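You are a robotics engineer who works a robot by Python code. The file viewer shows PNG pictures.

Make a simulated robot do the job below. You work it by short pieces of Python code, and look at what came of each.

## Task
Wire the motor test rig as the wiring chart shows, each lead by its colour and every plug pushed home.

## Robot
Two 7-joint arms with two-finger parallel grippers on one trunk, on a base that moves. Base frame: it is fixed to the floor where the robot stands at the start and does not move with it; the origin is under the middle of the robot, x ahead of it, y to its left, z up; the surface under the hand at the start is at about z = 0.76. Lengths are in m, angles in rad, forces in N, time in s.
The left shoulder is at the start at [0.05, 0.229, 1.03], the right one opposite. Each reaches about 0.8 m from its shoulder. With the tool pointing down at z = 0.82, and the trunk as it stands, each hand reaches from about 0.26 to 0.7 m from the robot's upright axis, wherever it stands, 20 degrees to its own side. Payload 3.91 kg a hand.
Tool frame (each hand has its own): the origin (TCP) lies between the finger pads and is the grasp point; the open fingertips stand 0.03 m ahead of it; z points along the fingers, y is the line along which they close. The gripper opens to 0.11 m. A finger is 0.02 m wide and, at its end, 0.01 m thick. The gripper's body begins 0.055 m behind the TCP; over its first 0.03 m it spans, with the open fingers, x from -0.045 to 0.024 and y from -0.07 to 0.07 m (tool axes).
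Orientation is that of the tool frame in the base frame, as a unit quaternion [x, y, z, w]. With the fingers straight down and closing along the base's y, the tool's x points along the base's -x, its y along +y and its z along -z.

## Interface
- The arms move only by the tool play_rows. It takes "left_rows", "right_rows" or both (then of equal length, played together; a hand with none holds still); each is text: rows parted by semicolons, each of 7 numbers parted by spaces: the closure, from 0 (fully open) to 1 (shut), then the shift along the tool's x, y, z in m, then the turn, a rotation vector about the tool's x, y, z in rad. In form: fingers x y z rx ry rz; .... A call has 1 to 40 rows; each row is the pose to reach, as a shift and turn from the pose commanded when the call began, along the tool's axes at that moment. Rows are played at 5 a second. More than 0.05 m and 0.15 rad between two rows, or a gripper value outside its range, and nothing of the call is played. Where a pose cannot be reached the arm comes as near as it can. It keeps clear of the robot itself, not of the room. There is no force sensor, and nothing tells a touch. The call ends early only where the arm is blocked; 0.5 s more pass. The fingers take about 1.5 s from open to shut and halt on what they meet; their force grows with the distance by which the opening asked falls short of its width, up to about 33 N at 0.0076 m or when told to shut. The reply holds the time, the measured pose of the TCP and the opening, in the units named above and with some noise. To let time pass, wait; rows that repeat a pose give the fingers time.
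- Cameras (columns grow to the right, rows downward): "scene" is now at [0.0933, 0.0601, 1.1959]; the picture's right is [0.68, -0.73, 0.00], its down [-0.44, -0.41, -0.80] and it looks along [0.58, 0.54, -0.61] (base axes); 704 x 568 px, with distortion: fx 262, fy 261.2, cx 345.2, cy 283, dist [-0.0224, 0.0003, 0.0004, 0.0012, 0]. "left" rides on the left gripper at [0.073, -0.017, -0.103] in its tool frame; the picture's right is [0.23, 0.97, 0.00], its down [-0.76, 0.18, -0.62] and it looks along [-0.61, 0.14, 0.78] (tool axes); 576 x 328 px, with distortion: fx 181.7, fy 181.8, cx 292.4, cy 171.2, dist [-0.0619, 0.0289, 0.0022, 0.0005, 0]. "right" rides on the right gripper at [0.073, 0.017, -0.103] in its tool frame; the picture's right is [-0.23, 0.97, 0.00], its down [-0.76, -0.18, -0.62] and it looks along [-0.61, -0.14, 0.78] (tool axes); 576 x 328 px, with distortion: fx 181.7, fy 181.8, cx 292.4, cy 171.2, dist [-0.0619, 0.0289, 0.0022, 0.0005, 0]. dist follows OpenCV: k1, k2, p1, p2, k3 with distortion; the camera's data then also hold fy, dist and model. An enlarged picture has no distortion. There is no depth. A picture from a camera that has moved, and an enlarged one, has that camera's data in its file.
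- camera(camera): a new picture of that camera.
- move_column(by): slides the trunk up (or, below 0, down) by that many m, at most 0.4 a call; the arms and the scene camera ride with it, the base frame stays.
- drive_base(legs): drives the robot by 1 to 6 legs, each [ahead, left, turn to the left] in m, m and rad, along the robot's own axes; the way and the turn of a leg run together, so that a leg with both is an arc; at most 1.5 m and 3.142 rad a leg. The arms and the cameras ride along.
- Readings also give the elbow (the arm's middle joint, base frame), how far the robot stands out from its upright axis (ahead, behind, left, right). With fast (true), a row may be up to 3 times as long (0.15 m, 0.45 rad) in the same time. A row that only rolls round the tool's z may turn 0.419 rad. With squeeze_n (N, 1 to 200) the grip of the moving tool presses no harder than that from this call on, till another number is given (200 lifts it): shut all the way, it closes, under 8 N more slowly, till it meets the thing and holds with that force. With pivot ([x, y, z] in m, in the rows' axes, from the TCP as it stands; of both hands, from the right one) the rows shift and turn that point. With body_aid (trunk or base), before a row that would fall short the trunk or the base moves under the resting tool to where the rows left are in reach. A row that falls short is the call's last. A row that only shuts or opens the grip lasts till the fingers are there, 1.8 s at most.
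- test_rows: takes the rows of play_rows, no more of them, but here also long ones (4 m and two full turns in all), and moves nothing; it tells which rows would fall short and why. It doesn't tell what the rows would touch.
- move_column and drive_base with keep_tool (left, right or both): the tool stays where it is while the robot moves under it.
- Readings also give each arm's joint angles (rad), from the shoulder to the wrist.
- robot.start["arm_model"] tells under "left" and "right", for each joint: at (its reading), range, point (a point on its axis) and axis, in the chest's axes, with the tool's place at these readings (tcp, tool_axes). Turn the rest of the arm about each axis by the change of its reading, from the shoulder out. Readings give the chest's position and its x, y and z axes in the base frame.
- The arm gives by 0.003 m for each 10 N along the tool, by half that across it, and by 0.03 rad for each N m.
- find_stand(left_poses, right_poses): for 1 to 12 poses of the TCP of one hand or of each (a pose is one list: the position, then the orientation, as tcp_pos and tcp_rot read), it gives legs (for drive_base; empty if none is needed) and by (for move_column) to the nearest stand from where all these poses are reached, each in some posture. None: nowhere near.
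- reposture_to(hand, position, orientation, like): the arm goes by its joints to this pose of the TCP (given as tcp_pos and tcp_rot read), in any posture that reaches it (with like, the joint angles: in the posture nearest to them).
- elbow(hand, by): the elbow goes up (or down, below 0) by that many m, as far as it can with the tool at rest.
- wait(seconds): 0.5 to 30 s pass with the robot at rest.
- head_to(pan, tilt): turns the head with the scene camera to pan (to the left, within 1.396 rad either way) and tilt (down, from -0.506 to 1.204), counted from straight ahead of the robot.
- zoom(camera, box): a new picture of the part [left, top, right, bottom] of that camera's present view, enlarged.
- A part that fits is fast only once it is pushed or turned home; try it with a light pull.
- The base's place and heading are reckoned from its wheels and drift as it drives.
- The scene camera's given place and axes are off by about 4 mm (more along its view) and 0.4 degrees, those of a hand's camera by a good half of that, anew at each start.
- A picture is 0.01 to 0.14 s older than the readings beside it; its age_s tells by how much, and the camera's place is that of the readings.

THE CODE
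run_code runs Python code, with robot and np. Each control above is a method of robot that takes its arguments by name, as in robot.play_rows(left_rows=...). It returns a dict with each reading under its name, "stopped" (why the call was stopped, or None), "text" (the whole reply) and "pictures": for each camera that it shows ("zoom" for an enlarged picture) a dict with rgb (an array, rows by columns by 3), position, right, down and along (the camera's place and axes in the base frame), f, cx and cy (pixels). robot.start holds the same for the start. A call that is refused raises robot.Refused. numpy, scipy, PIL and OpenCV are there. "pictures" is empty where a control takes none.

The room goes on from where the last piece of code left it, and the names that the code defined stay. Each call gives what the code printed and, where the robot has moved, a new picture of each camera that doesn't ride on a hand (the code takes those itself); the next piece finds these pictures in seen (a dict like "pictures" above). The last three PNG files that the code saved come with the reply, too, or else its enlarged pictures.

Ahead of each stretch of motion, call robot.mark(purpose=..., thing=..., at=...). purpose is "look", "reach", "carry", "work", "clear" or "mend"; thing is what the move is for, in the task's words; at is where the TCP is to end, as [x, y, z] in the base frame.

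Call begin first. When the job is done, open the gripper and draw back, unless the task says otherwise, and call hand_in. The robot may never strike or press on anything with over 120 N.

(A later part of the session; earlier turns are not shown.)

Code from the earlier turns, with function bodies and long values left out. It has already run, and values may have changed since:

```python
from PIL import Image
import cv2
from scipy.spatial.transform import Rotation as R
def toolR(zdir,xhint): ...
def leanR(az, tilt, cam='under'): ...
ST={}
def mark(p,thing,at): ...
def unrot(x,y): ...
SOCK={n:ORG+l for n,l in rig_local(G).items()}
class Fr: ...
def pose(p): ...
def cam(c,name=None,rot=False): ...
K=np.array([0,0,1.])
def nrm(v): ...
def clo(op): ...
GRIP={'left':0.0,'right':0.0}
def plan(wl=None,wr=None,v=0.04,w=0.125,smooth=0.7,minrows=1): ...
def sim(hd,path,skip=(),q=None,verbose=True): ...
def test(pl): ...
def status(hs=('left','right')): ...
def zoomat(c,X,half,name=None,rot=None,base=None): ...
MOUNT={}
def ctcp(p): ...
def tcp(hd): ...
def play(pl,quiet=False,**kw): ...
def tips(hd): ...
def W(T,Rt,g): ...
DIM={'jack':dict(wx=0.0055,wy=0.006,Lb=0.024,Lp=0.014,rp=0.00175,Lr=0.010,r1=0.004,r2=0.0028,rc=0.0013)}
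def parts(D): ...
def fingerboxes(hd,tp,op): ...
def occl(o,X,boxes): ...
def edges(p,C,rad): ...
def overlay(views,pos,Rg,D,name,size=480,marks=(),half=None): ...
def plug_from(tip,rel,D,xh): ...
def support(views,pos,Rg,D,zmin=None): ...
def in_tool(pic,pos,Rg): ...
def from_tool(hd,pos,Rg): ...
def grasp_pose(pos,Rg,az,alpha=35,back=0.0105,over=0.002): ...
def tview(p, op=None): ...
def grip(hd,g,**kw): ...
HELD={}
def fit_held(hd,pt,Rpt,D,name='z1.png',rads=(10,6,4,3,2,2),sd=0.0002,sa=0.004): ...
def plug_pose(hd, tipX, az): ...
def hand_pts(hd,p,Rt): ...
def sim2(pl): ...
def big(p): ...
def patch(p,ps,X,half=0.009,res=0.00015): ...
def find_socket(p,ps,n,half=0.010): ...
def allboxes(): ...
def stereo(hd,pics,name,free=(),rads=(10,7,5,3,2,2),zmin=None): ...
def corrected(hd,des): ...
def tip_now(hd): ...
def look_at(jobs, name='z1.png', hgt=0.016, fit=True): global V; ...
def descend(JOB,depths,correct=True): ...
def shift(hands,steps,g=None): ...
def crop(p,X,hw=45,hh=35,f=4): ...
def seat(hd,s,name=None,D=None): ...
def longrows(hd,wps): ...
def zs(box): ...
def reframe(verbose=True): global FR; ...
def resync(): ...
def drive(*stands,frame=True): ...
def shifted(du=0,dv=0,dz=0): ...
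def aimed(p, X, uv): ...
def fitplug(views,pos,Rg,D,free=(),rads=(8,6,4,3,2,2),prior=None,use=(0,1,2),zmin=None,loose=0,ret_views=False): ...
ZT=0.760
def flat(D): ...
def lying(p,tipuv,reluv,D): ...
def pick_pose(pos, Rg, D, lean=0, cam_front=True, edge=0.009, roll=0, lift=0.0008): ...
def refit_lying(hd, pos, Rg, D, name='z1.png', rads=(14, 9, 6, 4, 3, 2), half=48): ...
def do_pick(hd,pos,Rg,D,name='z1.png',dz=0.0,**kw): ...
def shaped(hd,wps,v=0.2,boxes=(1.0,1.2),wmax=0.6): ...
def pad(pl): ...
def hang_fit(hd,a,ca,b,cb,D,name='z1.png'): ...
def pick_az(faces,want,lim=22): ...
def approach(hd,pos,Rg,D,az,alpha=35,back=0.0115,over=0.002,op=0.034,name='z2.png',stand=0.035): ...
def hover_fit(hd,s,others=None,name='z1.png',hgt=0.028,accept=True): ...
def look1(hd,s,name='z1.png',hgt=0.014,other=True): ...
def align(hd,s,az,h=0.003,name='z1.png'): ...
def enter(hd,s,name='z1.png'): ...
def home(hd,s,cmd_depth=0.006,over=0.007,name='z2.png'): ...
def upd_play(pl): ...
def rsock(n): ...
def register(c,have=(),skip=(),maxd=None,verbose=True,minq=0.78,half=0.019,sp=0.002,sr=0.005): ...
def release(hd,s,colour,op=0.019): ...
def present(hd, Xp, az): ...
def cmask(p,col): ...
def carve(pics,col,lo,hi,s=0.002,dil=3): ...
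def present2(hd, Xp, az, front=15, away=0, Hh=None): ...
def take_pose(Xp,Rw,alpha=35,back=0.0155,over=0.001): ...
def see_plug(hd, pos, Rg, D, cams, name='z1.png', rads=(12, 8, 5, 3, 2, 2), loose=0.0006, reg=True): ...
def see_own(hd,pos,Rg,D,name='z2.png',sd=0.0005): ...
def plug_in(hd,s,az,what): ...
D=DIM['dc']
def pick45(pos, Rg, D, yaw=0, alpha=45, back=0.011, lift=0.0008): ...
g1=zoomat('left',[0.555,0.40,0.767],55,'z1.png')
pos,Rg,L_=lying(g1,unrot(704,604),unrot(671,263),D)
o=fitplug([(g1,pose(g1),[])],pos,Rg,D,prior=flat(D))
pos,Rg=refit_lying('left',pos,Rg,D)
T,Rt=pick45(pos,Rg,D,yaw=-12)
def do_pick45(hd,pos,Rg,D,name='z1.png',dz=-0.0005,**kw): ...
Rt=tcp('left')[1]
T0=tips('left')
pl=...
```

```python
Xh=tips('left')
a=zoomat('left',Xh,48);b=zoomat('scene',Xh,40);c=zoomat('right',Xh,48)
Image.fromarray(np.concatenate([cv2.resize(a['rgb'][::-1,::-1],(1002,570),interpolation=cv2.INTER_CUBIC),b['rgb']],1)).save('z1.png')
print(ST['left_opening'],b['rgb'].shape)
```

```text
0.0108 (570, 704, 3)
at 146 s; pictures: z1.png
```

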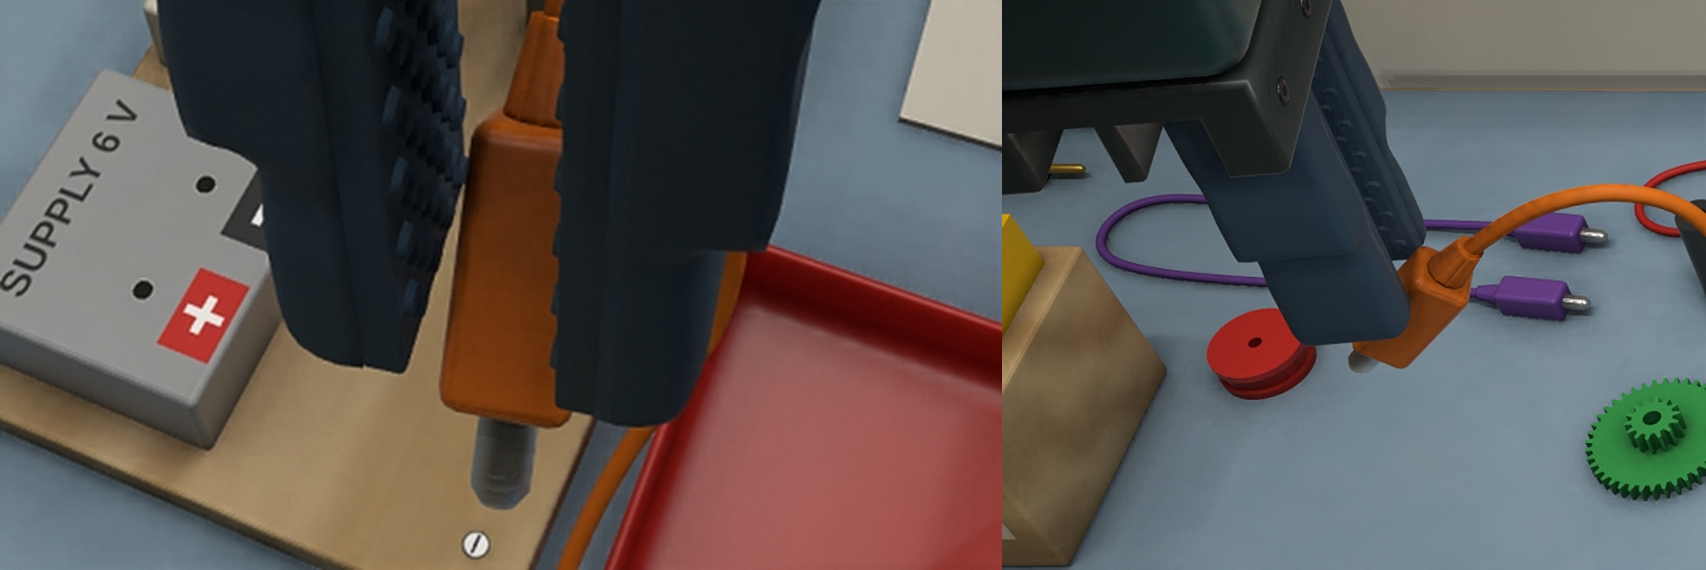

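```python
zl=np.array([np.sin(np.radians(45)),0,np.cos(np.radians(45))]);xl=np.array([zl[2],0,-zl[0]])
pt=np.array([0,0,0.03])+0.011*zl-0.0105*xl;ap,aR=ctcp(a)
pos=ap+aR@pt;Rg=aR@toolR(zl,[1,0,0]);Xr=pos-Rg[:,2]*0.034
bx=fingerboxes('left',ctcp(a),0.0108)
o=fitplug([(a,pose(a),bx),(b,aimed(b,Xr,(1470-1002,247)),bx)],pos,Rg,D,rads=(14,10,6,4,3,2),loose=0.004,prior=lambda p,G_:np.r_[(p-ap)@aR[:,1]/0.0002,G_[:,2]@aR[:,1]/0.01,G_[:,0]@aR[:,1]/0.03])
pt,Rpt=in_tool(a,o[0],o[1]);print(pt*1000,np.degrees(np.arctan2(Rpt[0,2],Rpt[2,2])),[support([v],*o[:3]) for v in o[3]]);overlay(o[3],*o[:3],'z1.png',size=400)
HELD['left'].update(pos=pt,R=Rpt)
Rw=toolR([-0.05,1,0],K);Rt=Rw@toolR(Rpt[:,2],[1,0,0]).T;pos=np.array([0.505,0.425,ZT+D['wx']+0.0008]);pd=pos-Rt@pt
pl=plan(wl=[W([0.57,0.33,0.96],leanR(-84,25,'top'),1),(pd+K*0.05,Rt,1),(pd,Rt,1)],v=0.03);sim2(pl);test(pl)
```

```text
[ 0.3417 -0.0886 52.068 ] 45.156674446102606 [0.8491472253343336, 0.8104721760131959]
left 15 rows; ikerr 0.0000 q end [ 1.06  0.89 -2.2   1.87  0.63 -1.59 -0.05] elbow [0.464 0.457 1.156] [((0.058, 14), ('post1', 'body')), ((0.059, 14), ('ybase', 'body')), ((0.066, 14), ('ybase', 'finger')), ((0.086, 9), ('post1', 'finger'))]
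hands apart (0.161, 0, 'left', 'body') grip distance [0.21 0.22 0.24 0.26 0.28 0.3  0.32 0.35 0.37 0.39 0.41 0.44 0.45 0.46 0.47] max 0.467
test: every row is in reach
at 146 s; pictures: scene, z1.png
```

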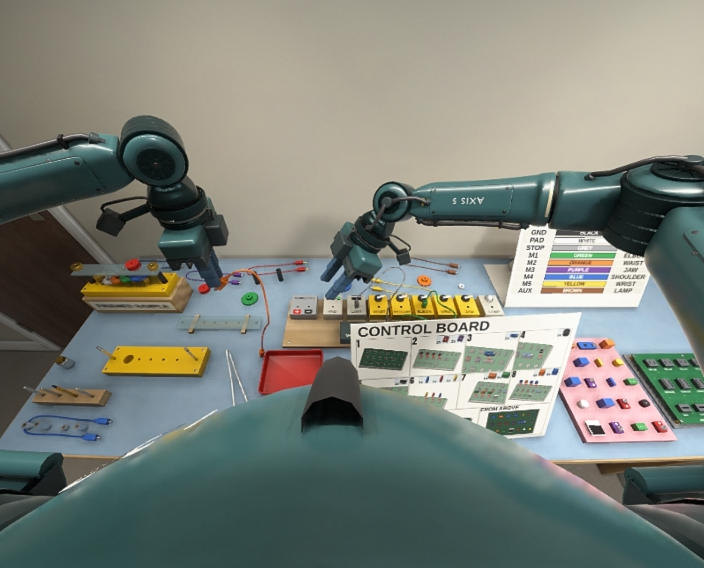

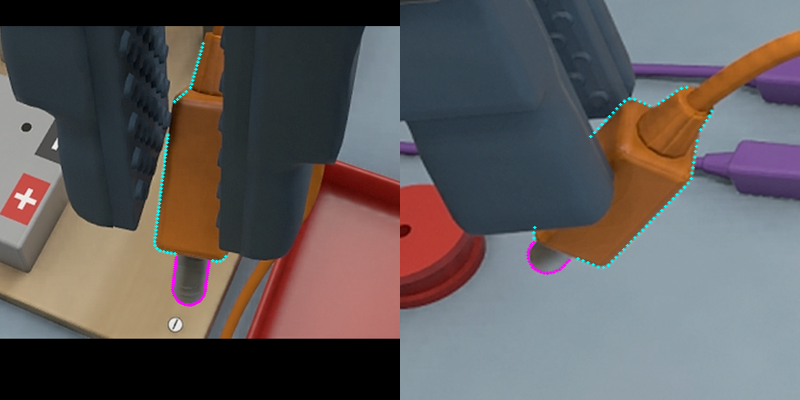

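```python
mark('mend','orange lead, grip the plug anew',pd)
play(pl)
grip('left',clo(0.024))
pos,Rg=refit_lying('left',pos-K*0.0008,Rw,D,rads=(18,12,8,5,3,2))
g2=zoomat('right',[0.58,0.30,0.78],110,'z2.png');c=zoomat('scene',[0.6,0.3,0.8],80,'z3.png')
```

```text
left end err mm [-0.9 -0.6 -0.5] cam [-1.  -1.7 -1.4] deg [-0.16  0.14  0.07]
moved mm [ 5.5 -2.5  0. ] dir [ 0.312  0.95  -0.002] support 0.43 height by size 1.3
at 150 s; pictures: scene, z1.png, z2.png, z3.png
```

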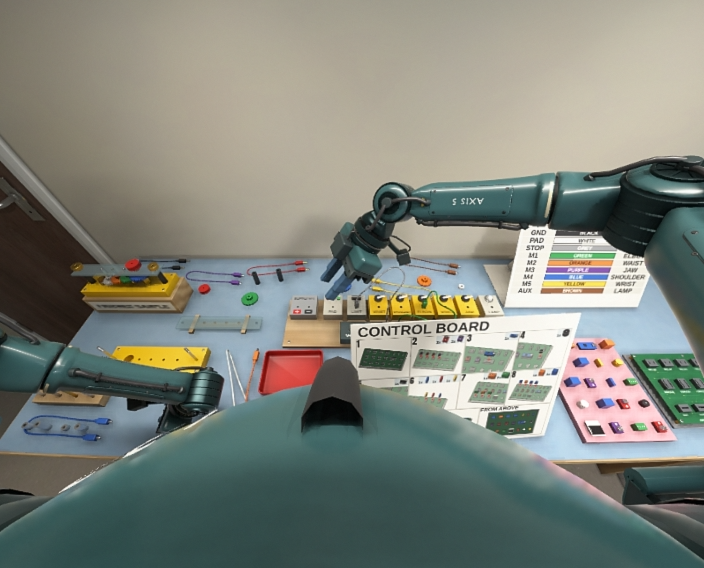

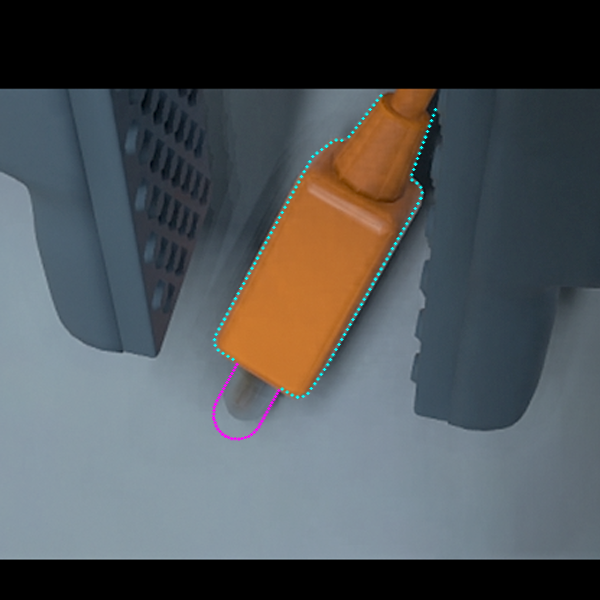

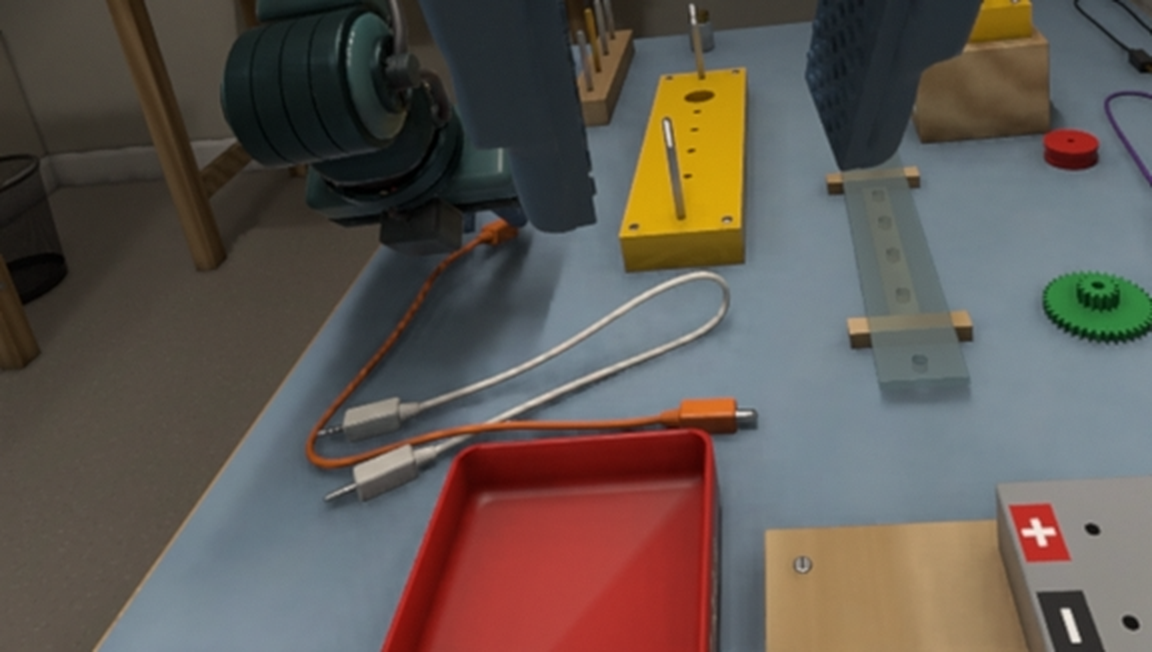

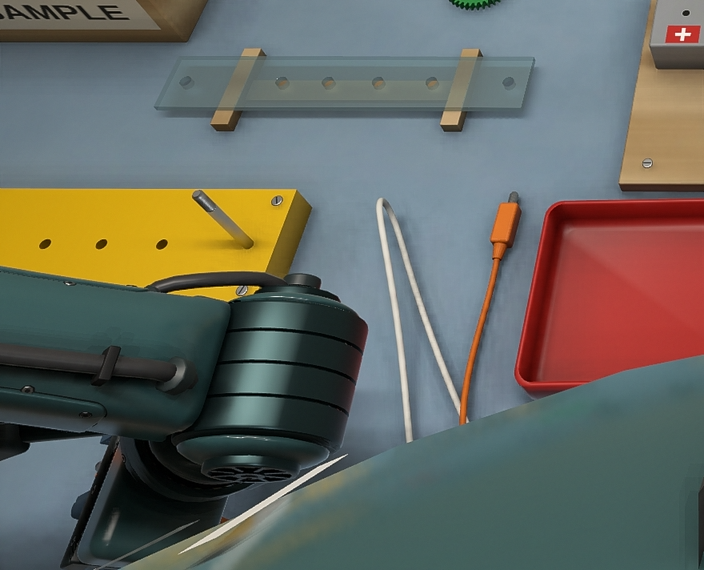

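```python
g=zoomat('left',pos-Rg[:,2]*0.012,48);cp,cR=tcp('left');ps=(cp+cR@MOUNT['left'][0],cR@MOUNT['left'][1]);vw=[(g,ps,fingerboxes('left',tcp('left'),ST['left_opening']))]
best=None
for pit in(8,16,24):
    d_=nrm(Rg[:,2]*[1,1,0]);R0=toolR(d_*np.cos(np.radians(pit))-K*np.sin(np.radians(pit)),K)
    o=fitplug(vw,pos,R0,D,rads=(8,5,3,2,2),prior=lambda p,G_:np.r_[(p[2]-ZT-0.0059)/0.0003]);s=support(vw,*o[:3]);print(pit,o[0],o[1][:,2],o[1][:,0],s)
    if best is None or s>best[0]: best=(s,o)
o=best[1];overlay(vw,*o[:3],'z1.png',size=500);pos,Rg=o[0],o[1]
print('tips now',tips('left'))
```

```text
8 [0.5102 0.4213 0.7658] [ 0.3157  0.9088 -0.2729] [0.1123 0.2498 0.9618] 0.8122023412350754
16 [0.5102 0.4213 0.7658] [ 0.3158  0.9087 -0.2729] [0.112  0.2499 0.9618] 0.8058063237236099
24 [0.5102 0.4214 0.7658] [ 0.3155  0.9029 -0.292 ] [0.1164 0.2686 0.9562] 0.7987209457527875
tips now [0.5047 0.4092 0.7821]
at 150 s; pictures: z1.png
```

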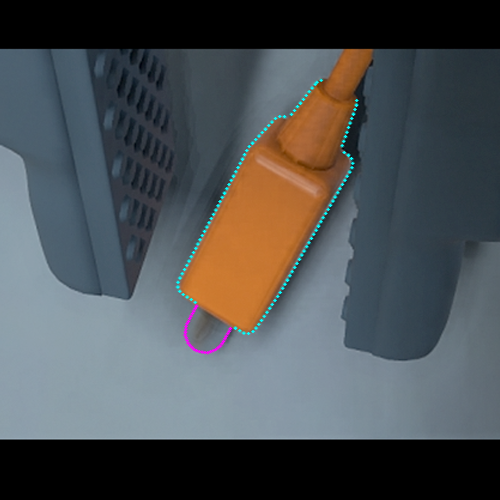

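```python
T,Rt=grasp_pose(pos,Rg,np.degrees(np.arctan2(-Rg[1,2],-Rg[0,2])),35,0.0115,0.0)
ax=Rg[:,2];up=nrm(K-ax*(K@ax));t=np.radians(35);Rt=toolR(np.cos(t)*ax-np.sin(t)*up,np.cos(t)*up+np.sin(t)*ax);T=pos-0.0115*ax-0.0008*up;print(T,Rt[:,2])
T0=tips('left')
pl=plan(wl=[W(T+K*0.012,Rt,clo(0.029)),W(T,Rt,clo(0.029))],v=0.008,w=0.1);sim2(pl);test(pl)
mark('mend','orange lead, grip the plug anew',T-0.03*Rt[:,2]);play(pl)
pos,Rg=see_own('left',pos,Rg,D,'z1.png')
cp,cR=tcp('left');pt,Rpt=cR.T@(pos-cp),cR.T@Rg
if abs(pt[1])<0.003 and np.linalg.norm(pos-0.0115*Rg[:,2]-tips('left'))<0.004:
    grip('left',1.0);fit_held('left',pt,Rpt,D,'z2.png')
```

```text
[0.5064 0.4106 0.7682] [ 0.2072  0.5965 -0.7754]
left 8 rows; ikerr 0.0000 q end [ 1.08  0.96 -2.33  1.95  0.36 -1.42 -0.23] elbow [0.449 0.473 1.168] [((0.059, 0), ('post1', 'body')), ((0.06, 0), ('ybase', 'body')), ((0.061, 0), ('ybase', 'finger')), ((0.091, 7), ('tray', 'body'))]
hands apart (0.226, 0, 'left', 'wrist') grip distance [0.47 0.47 0.47 0.47 0.47 0.47 0.47 0.48] max 0.475
test: every row is in reach
left end err mm [-0.5  0.3 -0.2] cam [-1.4 -1.7  0.1] deg [-0.15 -0.23  0.07]
expected [ 7.3 -0.  39. ] seen [ 6.7  0.2 40.1] support 0.80
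left held: front [ 6.81  0.24 40.25] alpha 35.1 side -0.0 support 0.78 open 0.0105
at 153 s; pictures: scene, z1.png, z2.png
```

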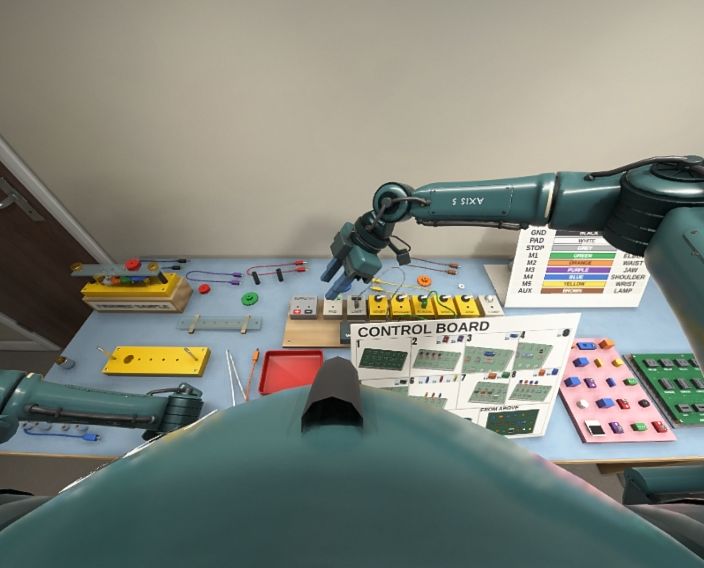

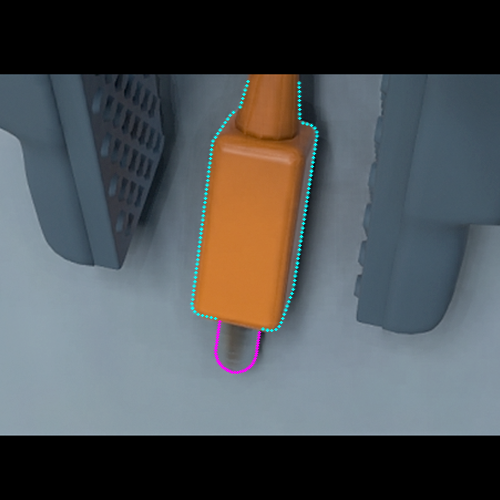

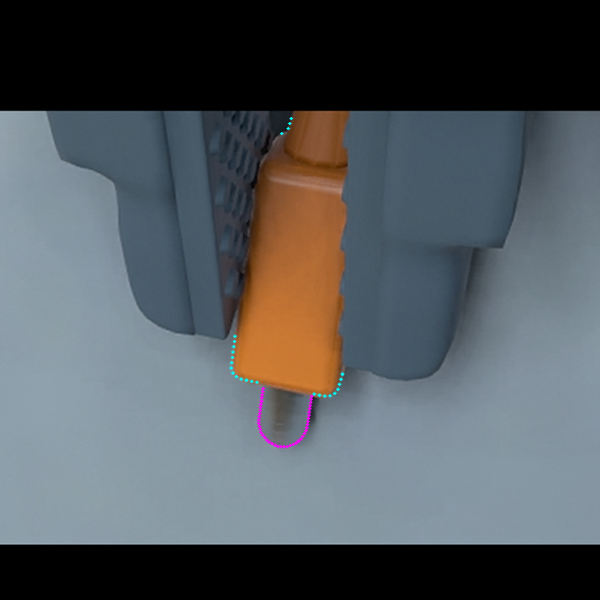

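```python
Rt=tcp('left')[1];T0=tips('left');Rl=leanR(-85,25,'top')
pl=plan(wl=[W(T0+np.array([0,-0.01,0.09]),Rt,1),W([0.57,0.33,0.97],leanR(-92,30,'top'),1),W([0.655,0.30,1.08],Rl,1)],v=0.028);sim2(pl);test(pl)
mark('carry','orange lead',pl['left'][-1][0]);play(pl)
g2=zoomat('right',[0.62,0.26,0.82],110,'z2.png');c=zoomat('scene',[0.64,0.25,0.9],80,'z3.png')
```

```text
left 16 rows; ikerr 0.0000 q end [ 1.6   0.9  -1.57  1.96  1.4  -1.98 -0.47] elbow [0.497 0.458 1.275] [((0.071, 0), ('ybase', 'finger')), ((0.072, 0), ('post1', 'body')), ((0.078, 0), ('ybase', 'body')), ((0.094, 0), ('tray', 'body'))]
hands apart (0.176, 9, 'left', 'wrist') grip distance [0.47 0.45 0.41 0.37 0.33 0.3  0.28 0.28] max 0.471
test: every row is in reach
left end err mm [-0.8  2.1 -0.8] cam [-1.3  0.3 -0.1] deg [ 0.1  -0.15  0.12]
at 156 s; pictures: scene, z2.png, z3.png
```

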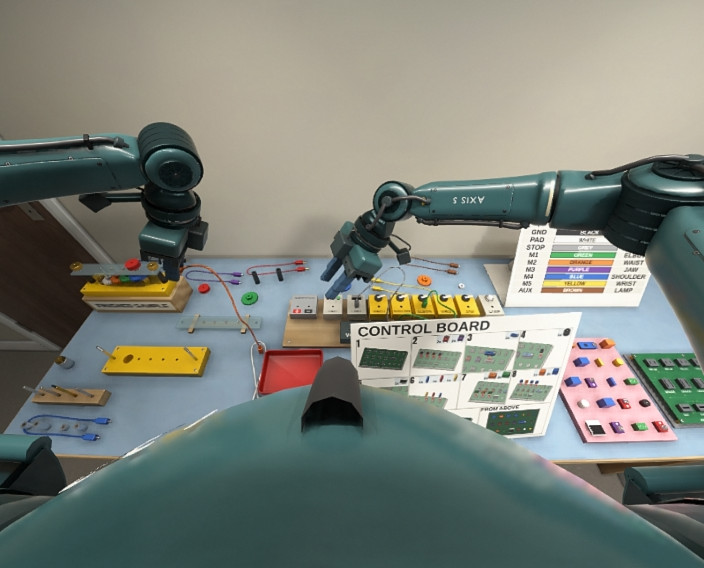

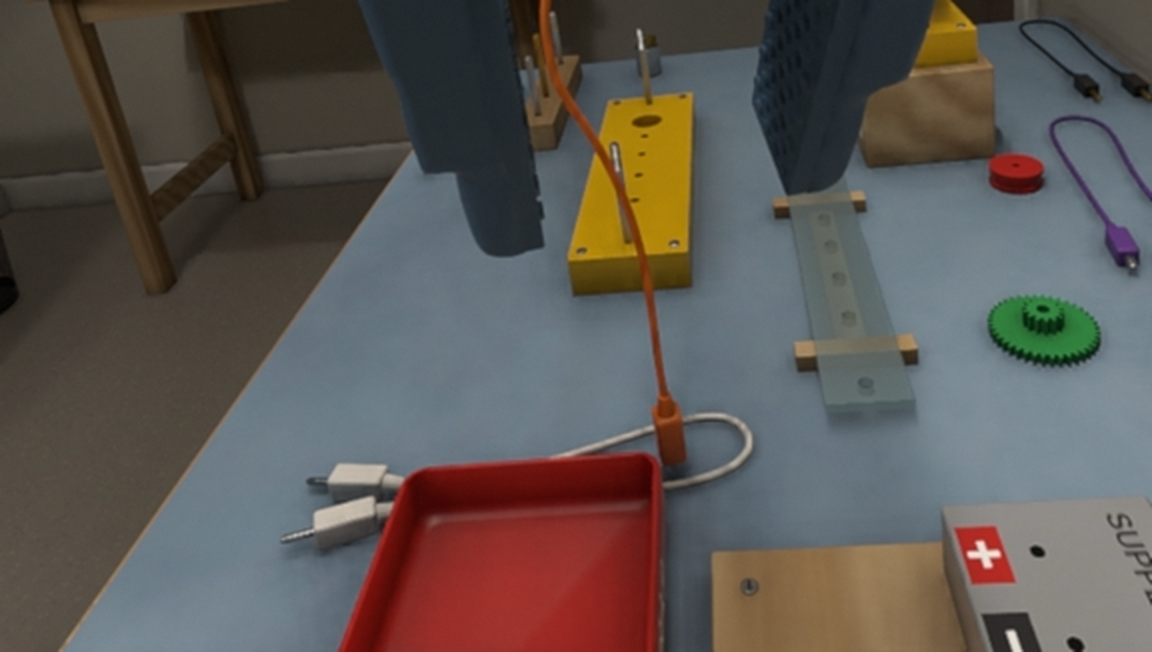

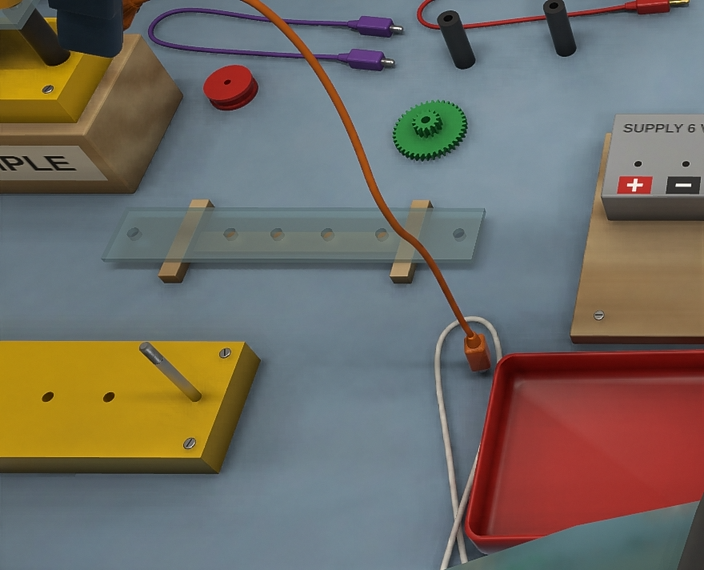

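```python
T0=tips('left');Rl2=leanR(-85,15,'top')
pa=shaped('left',[W(T0+K*0.11,Rl,1),W([0.675,0.245,1.245],Rl2,1)],v=0.18);sim2({'left':pa});test({'left':pa})
mark('carry','orange lead',pa[-1][0]);play({'left':pa})
def hang_look(hd,Xg):
    a=zoomat(hd,Xg,60);b=zoomat('scene',Xg,40);a2=zoomat(hd,Xg,60)
    print('moves px',np.abs(a['rgb'].astype(int)-a2['rgb']).max(2).__gt__(45).sum())
    im=np.zeros((656,1152+704,3),np.uint8);im[:,:1152]=cv2.resize(a2['rgb'][::-1,::-1],(1152,656),interpolation=cv2.INTER_CUBIC);im[:570,1152:]=b['rgb']
    Image.fromarray(im).save('z1.png');return a2,b
a,b=hang_look('right',np.array([0.68,0.175,0.94]))
```

```text
left 17 rows; ikerr 0.0000 q end [ 2.13  0.73 -1.72  1.68  1.87 -1.97 -0.56] elbow [0.497 0.419 1.396] [((0.246, 0), ('post1', 'finger')), ((0.256, 0), ('chart', 'body')), ((0.272, 0), ('chart', 'wrist')), ((0.282, 0), ('sample', 'finger'))]
hands apart (0.186, 0, 'left', 'body') grip distance [0.28 0.28 0.28 0.29 0.31 0.32 0.32 0.32 0.32] max 0.323
test: every row is in reach
left end err mm [0.3 1.3 0.3] cam [-1.7 -0.2  0.4] deg [ 0.23 -0.13 -0.15]
moves px 0
at 161 s; pictures: scene, z1.png
```

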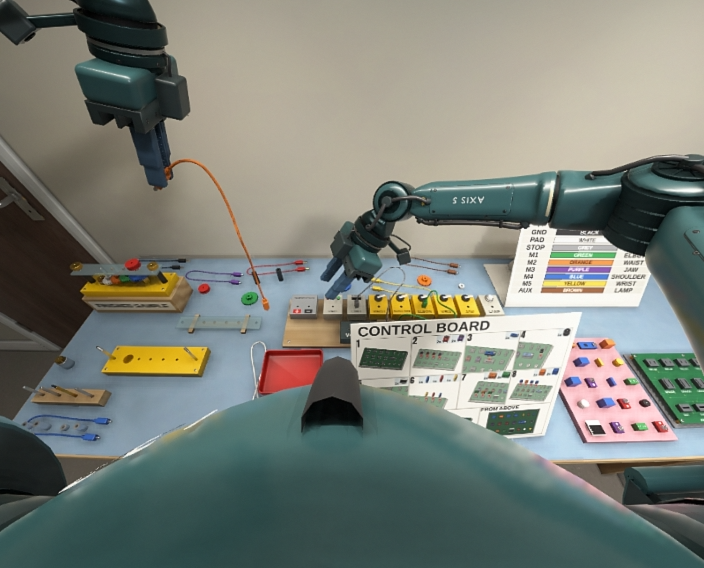

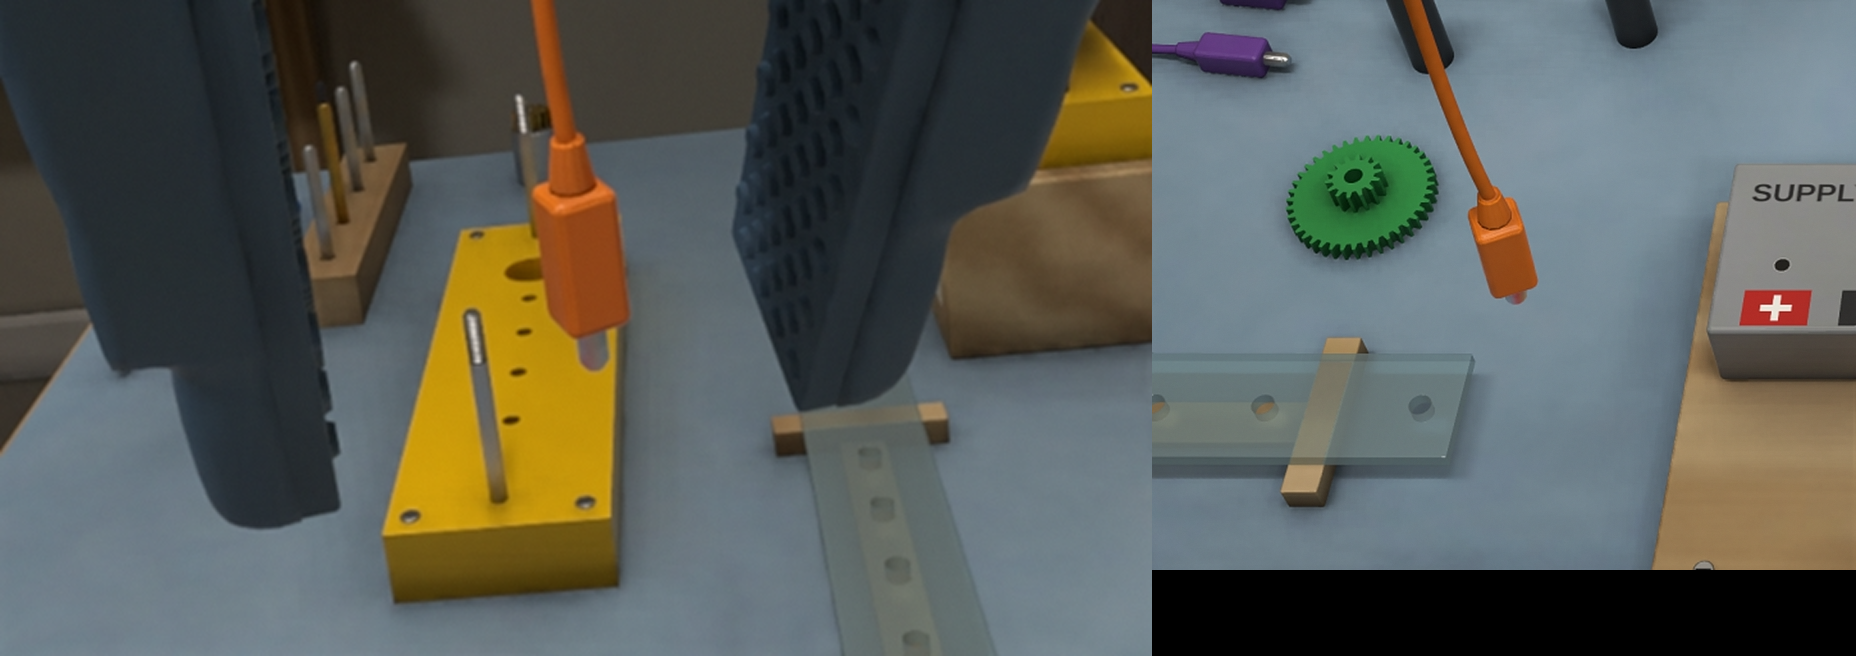

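```python
def take_hanging(hd,a,b,ca,cb,D,want,what,lim=22):
    pos,Rg,fa=hang_fit(hd,a,[unrot(*c_) for c_ in ca],b,[(x-1152,y) for x,y in cb],D)
    az=pick_az(fa,want,lim);T,Rt=grasp_pose(pos,Rg,az);mark('reach',what+', second plug',T-0.03*Rt[:,2])
    pt,Rpt,o=approach(hd,pos,Rg,D,az)
    if np.linalg.norm(o[0]-pt)<0.005:
        grip(hd,1.0);fit_held(hd,(pt+o[0])/2,Rpt,D,'z3.png');return True
    print('not closed');return False
take_hanging('right',a,b,[(595,368),(565,138)],[(1517,302),(1490,192)],D,-80,'orange lead')
```

```text
hanging [0.6827 0.1746 0.941 ] axis [-0.007  0.069 -0.998] faces at 24 support 0.85 ray gap mm 0.7
right 8 rows; ikerr 0.0000 q end [ 1.39 -0.02 -1.79  1.07 -0.99  0.9   1.96] elbow [ 0.592 -0.203  1.207] [((0.058, 0), ('chart', 'body')), ((0.074, 0), ('chart', 'finger')), ((0.094, 0), ('chart', 'cam')), ((0.103, 7), ('chart', 'elb'))]
hands apart (0.17, 7, 'right', 'wrist') grip distance [0.32 0.31 0.31 0.3  0.3  0.3  0.3  0.3 ] max 0.320
test: every row is in reach
right end err mm [-0.3 -1.9  0.1] cam [-1.8 -1.1  1.5] deg [ 0.09 -0.08  0.38]
expected [ 8.2  0.  38.3] seen [10.7 -1.5 37.9] alpha 36.9 support 0.82
right held: front [10.43  0.18 38.05] alpha 35.2 side -0.1 support 0.53 open 0.0108
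at 164 s; pictures: scene, z1.png, z2.png, z3.png
```

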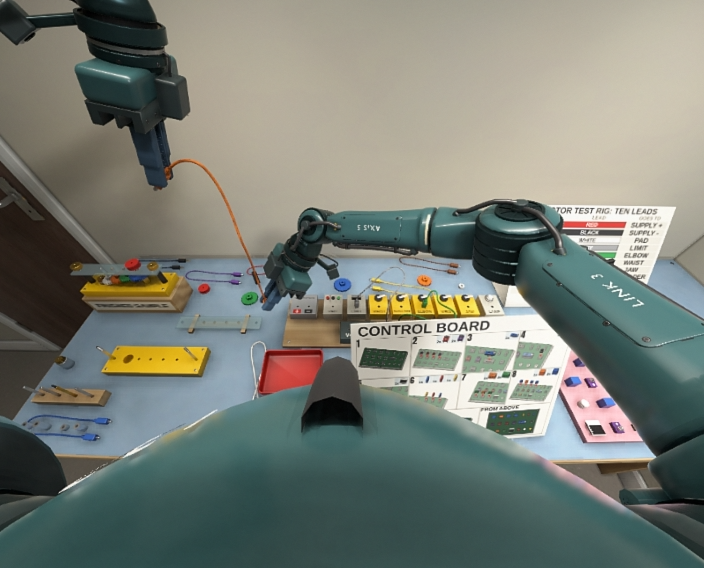

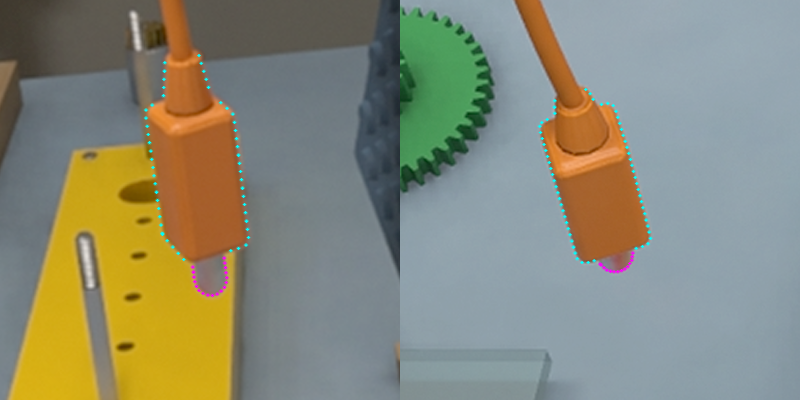

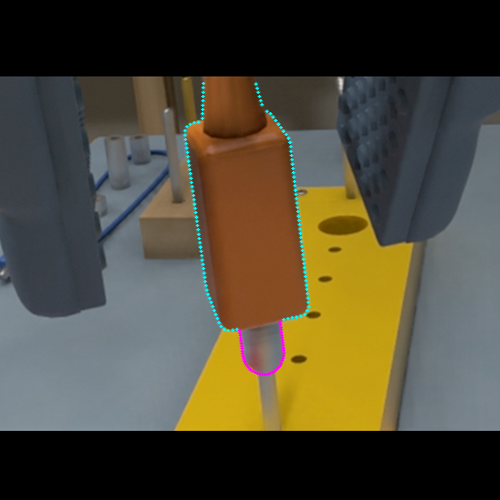

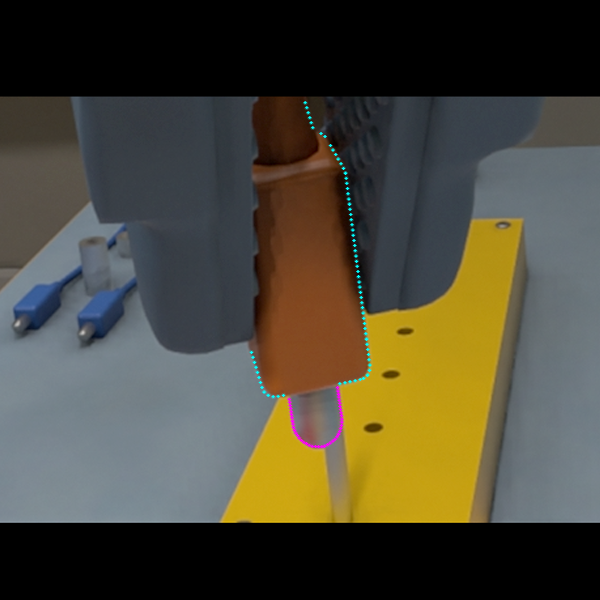

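```python
azR,azL=-66,108
pR,RR=plug_pose('right',SOCK['M2']+K*0.10,azR);pL,RL=plug_pose('left',SOCK['WAIST']+K*0.11,azL)
pl=plan(wl=[W([0.70,0.15,1.16],leanR(100,12),1),(pL+np.array([-0.02,0.05,0.07]),RL,1),(pL,RL,1)],
        wr=[W([0.725,0.03,0.99],leanR(-68,35),1),(pR+np.array([0.005,0.02,0.05]),RR,1),(pR,RR,1)],v=0.035,w=0.11)
sim2(pl);test(pl)
mark('carry','orange lead to M2 and WAIST',pR);play(pl);status()
a=cam('left','z1.png',True);b=cam('right','z2.png',True);c=zoomat('scene',[0.76,-0.14,0.9],70,'z3.png')
```

```text
left 17 rows; ikerr 0.0000 q end [ 1.46  0.15 -1.93  1.2   1.8  -0.59 -0.33] elbow [0.595 0.257 1.226] [((0.096, 13), ('chart', 'body')), ((0.111, 15), ('chart', 'cam')), ((0.112, 16), ('knobs', 'finger')), ((0.122, 15), ('chart', 'wrist'))]
right 17 rows; ikerr 0.0000 q end [ 1.38  0.75 -1.81  1.33 -0.95  1.14  1.49] elbow [ 0.524 -0.426  1.218] [((0.051, 15), ('chart', 'body')), ((0.093, 16), ('chart', 'fore')), ((0.095, 16), ('chart', 'elb')), ((0.095, 16), ('chart', 'wrist'))]
hands apart (0.061, 16, 'left', 'body') grip distance [0.3  0.26 0.23 0.19 0.16 0.14 0.13 0.11 0.11] max 0.296
test: every row is in reach
left end err mm [ 1.   0.4 -0.3] cam [-0.5  0.4 -2.6] deg [ 0.03 -0.    0.25]
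right end err mm [-0.5 -0.7  0.7] cam [0.2 0.8 1. ] deg [-0.37  0.26  0.09]
left tips [ 0.7867 -0.0958  0.9325] open 0.0105 q [ 1.45  0.15 -1.93  1.2   1.8  -0.58 -0.33] elbow [0.595 0.257 1.228] [(0.101, 'chart', 'body'), (0.111, 'knobs', 'finger')]
right tips [ 0.7096 -0.1664  0.9228] open 0.0108 q [ 1.38  0.74 -1.82  1.33 -0.95  1.15  1.49] elbow [ 0.526 -0.425  1.22 ] [(0.052, 'chart', 'body'), (0.095, 'chart', 'fore')]
t 167.5 chest [ 0.2393 -0.0013  1.2691]
at 167 s; pictures: scene, z1.png, z2.png, z3.png
```

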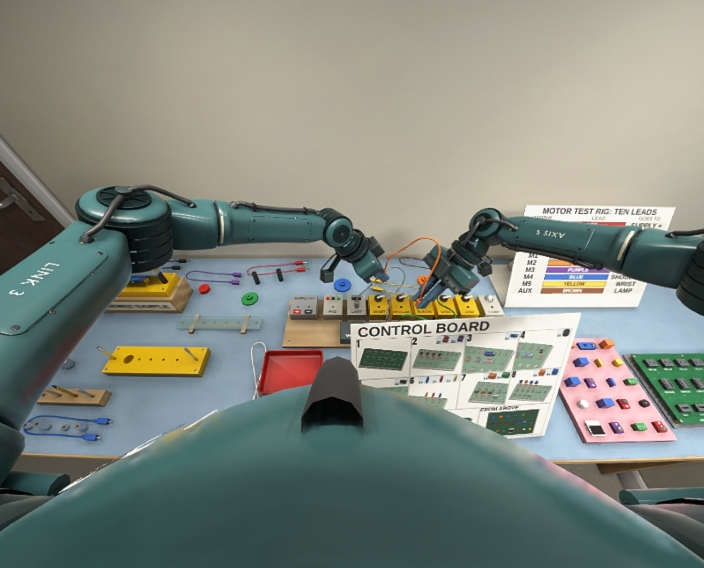

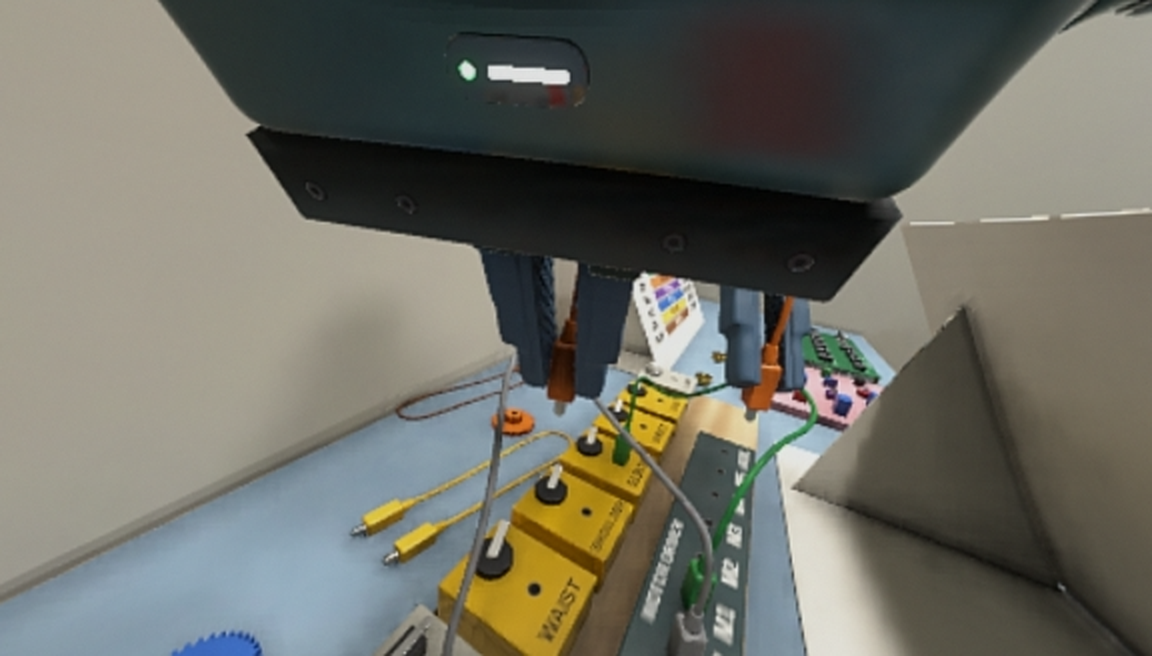

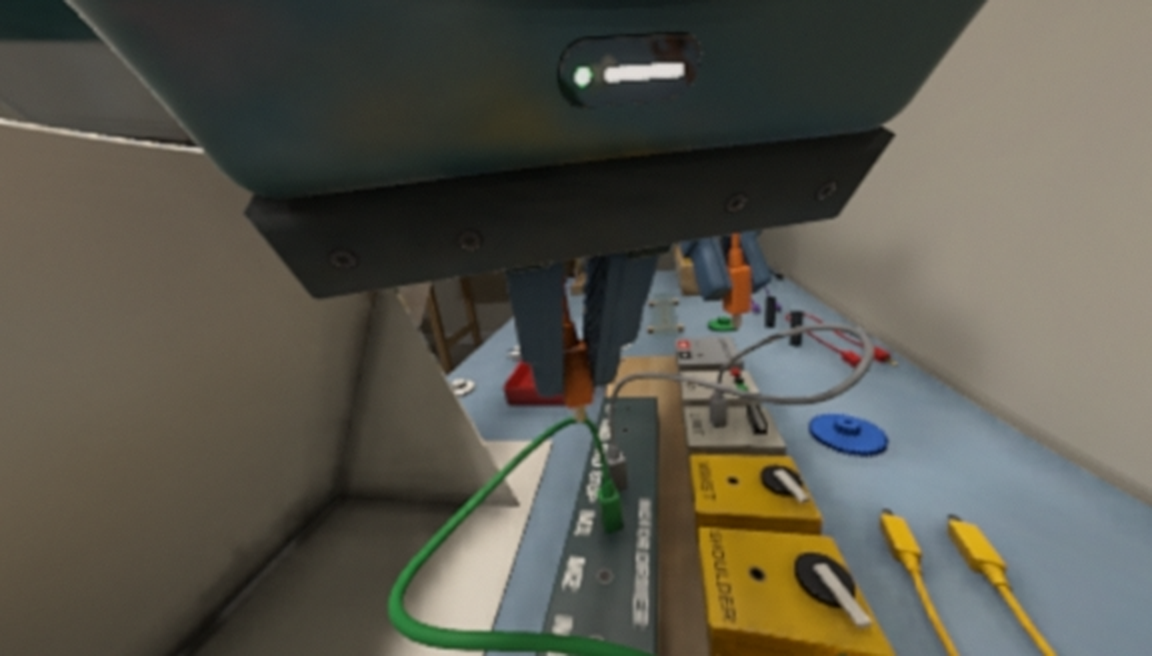

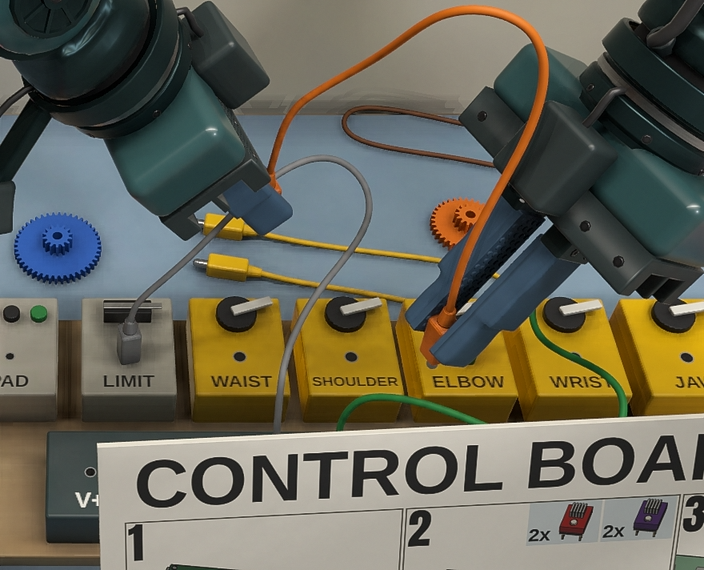

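```python
def both_fit(accept=True,hands=('left','right'),cams=('left','right')):
    PP={}
    for c_ in cams:
        for hd in hands:
            cp,cR=tcp(hd);PP[c_,hd]=zoomat(c_,cp+cR@(HELD[hd]['pos']-0.008*HELD[hd]['R'][:,2]),48)
        register(c_,have=[PP[c_,hd] for hd in hands])
    out={}
    for hd in hands:
        out[hd]=stereo(hd,[PP[c_,hd] for c_ in cams],'z_%s.png'%hd)
        if accept: HELD[hd].update(pos=out[hd][1],R=out[hd][2])
    return out
oo=both_fit()
za=zoomat('left',[0.70,-0.19,0.86],70);zb=zoomat('right',[0.70,-0.17,0.85],110)
X=carve([za,zb],'green',[0.64,-0.26,0.83],[0.76,-0.13,0.92],dil=2)
print([(round(float(u),2),X[np.abs(X[:,1]-u)<0.003][:,[0,2]].mean(0).round(3).tolist()) for u in np.arange(-0.25,-0.13,0.01) if (np.abs(X[:,1]-u)<0.003).any()])
```

```text
left reg shift mm [ 0.9 -1.4  1.5] deg [0.03 0.02 0.07] M3(0.80,0.4px) M4(0.91,0.3px) M5(0.90,0.2px) AUX(0.92,0.3px) WAIST(0.98,0.1px) SHOULDER(0.98,0.2px) WRIST(0.99,0.3px) JAW(0.98,0.2px)
right reg shift mm [-1.1 -3.5 -1.6] deg [ 0.04 -0.22 -0.15] V+(0.93,0.0px) GND(0.94,0.1px) S-(0.91,0.2px) WAIST(0.98,0.2px) SHOULDER(0.99,0.1px)
left in tool [ 7.09  0.23 39.85] was [ 6.81  0.24 40.25] alpha 34.1 axis [ 0.013 -0.016 -1.   ] support [0.75, 0.65]
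right in tool [10.37  0.17 38.42] was [10.43  0.18 38.05] alpha 35.3 axis [-0.001 -0.007 -1.   ] support [0.74, 0.7]
[(-0.25, [0.674, 0.893]), (-0.24, [0.67, 0.883]), (-0.23, [0.676, 0.884]), (-0.22, [0.68, 0.869]), (-0.21, [0.703, 0.892]), (-0.2, [0.69, 0.892]), (-0.19, [0.683, 0.891]), (-0.18, [0.687, 0.891]), (-0.17, [0.692, 0.891]), (-0.16, [0.696, 0.891]), (-0.15, [0.702, 0.874]), (-0.14, [0.708, 0.861])]
at 167 s; pictures: z_left.png, z_right.png
```

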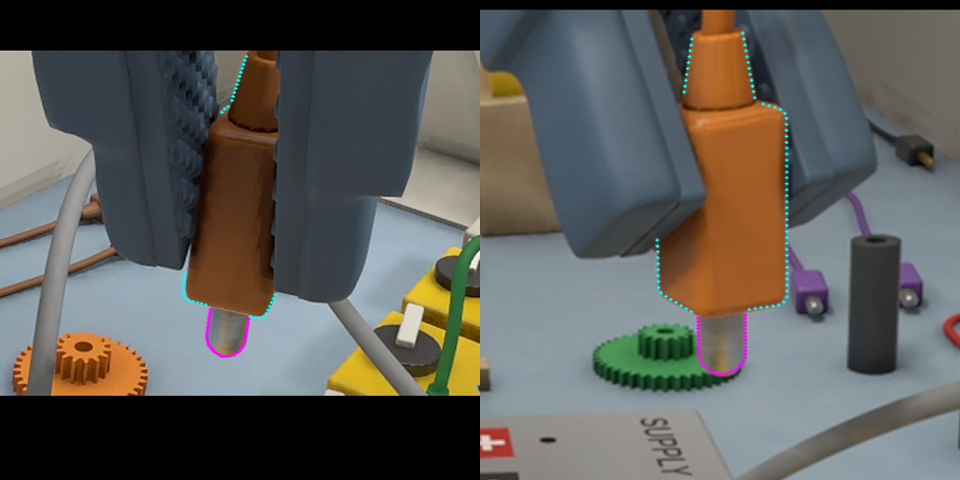

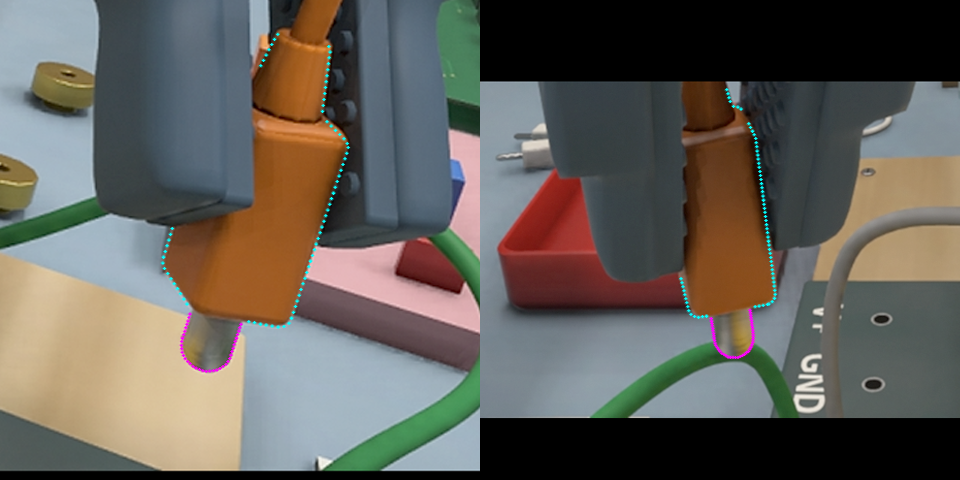

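```python
status()
```

```text
left tips [ 0.7867 -0.0958  0.9325] open 0.0105 q [ 1.45  0.15 -1.93  1.2   1.8  -0.58 -0.33] elbow [0.595 0.257 1.228] [(0.101, 'chart', 'body'), (0.111, 'knobs', 'finger')]
right tips [ 0.7096 -0.1664  0.9228] open 0.0108 q [ 1.38  0.74 -1.82  1.33 -0.95  1.15  1.49] elbow [ 0.526 -0.425  1.22 ] [(0.052, 'chart', 'body'), (0.095, 'chart', 'fore')]
t 167.5 chest [ 0.2393 -0.0013  1.2691]
at 167 s; pictures: none, as the robot has not moved
```

```python
zoomat('scene',(SOCK['M2']+SOCK['WAIST'])/2+K*0.05,110,'z1.png')
cam('right','z2.png',True);cam('left','z3.png',True)
```

```text
at 167 s; pictures: z1.png, z2.png, z3.png
```

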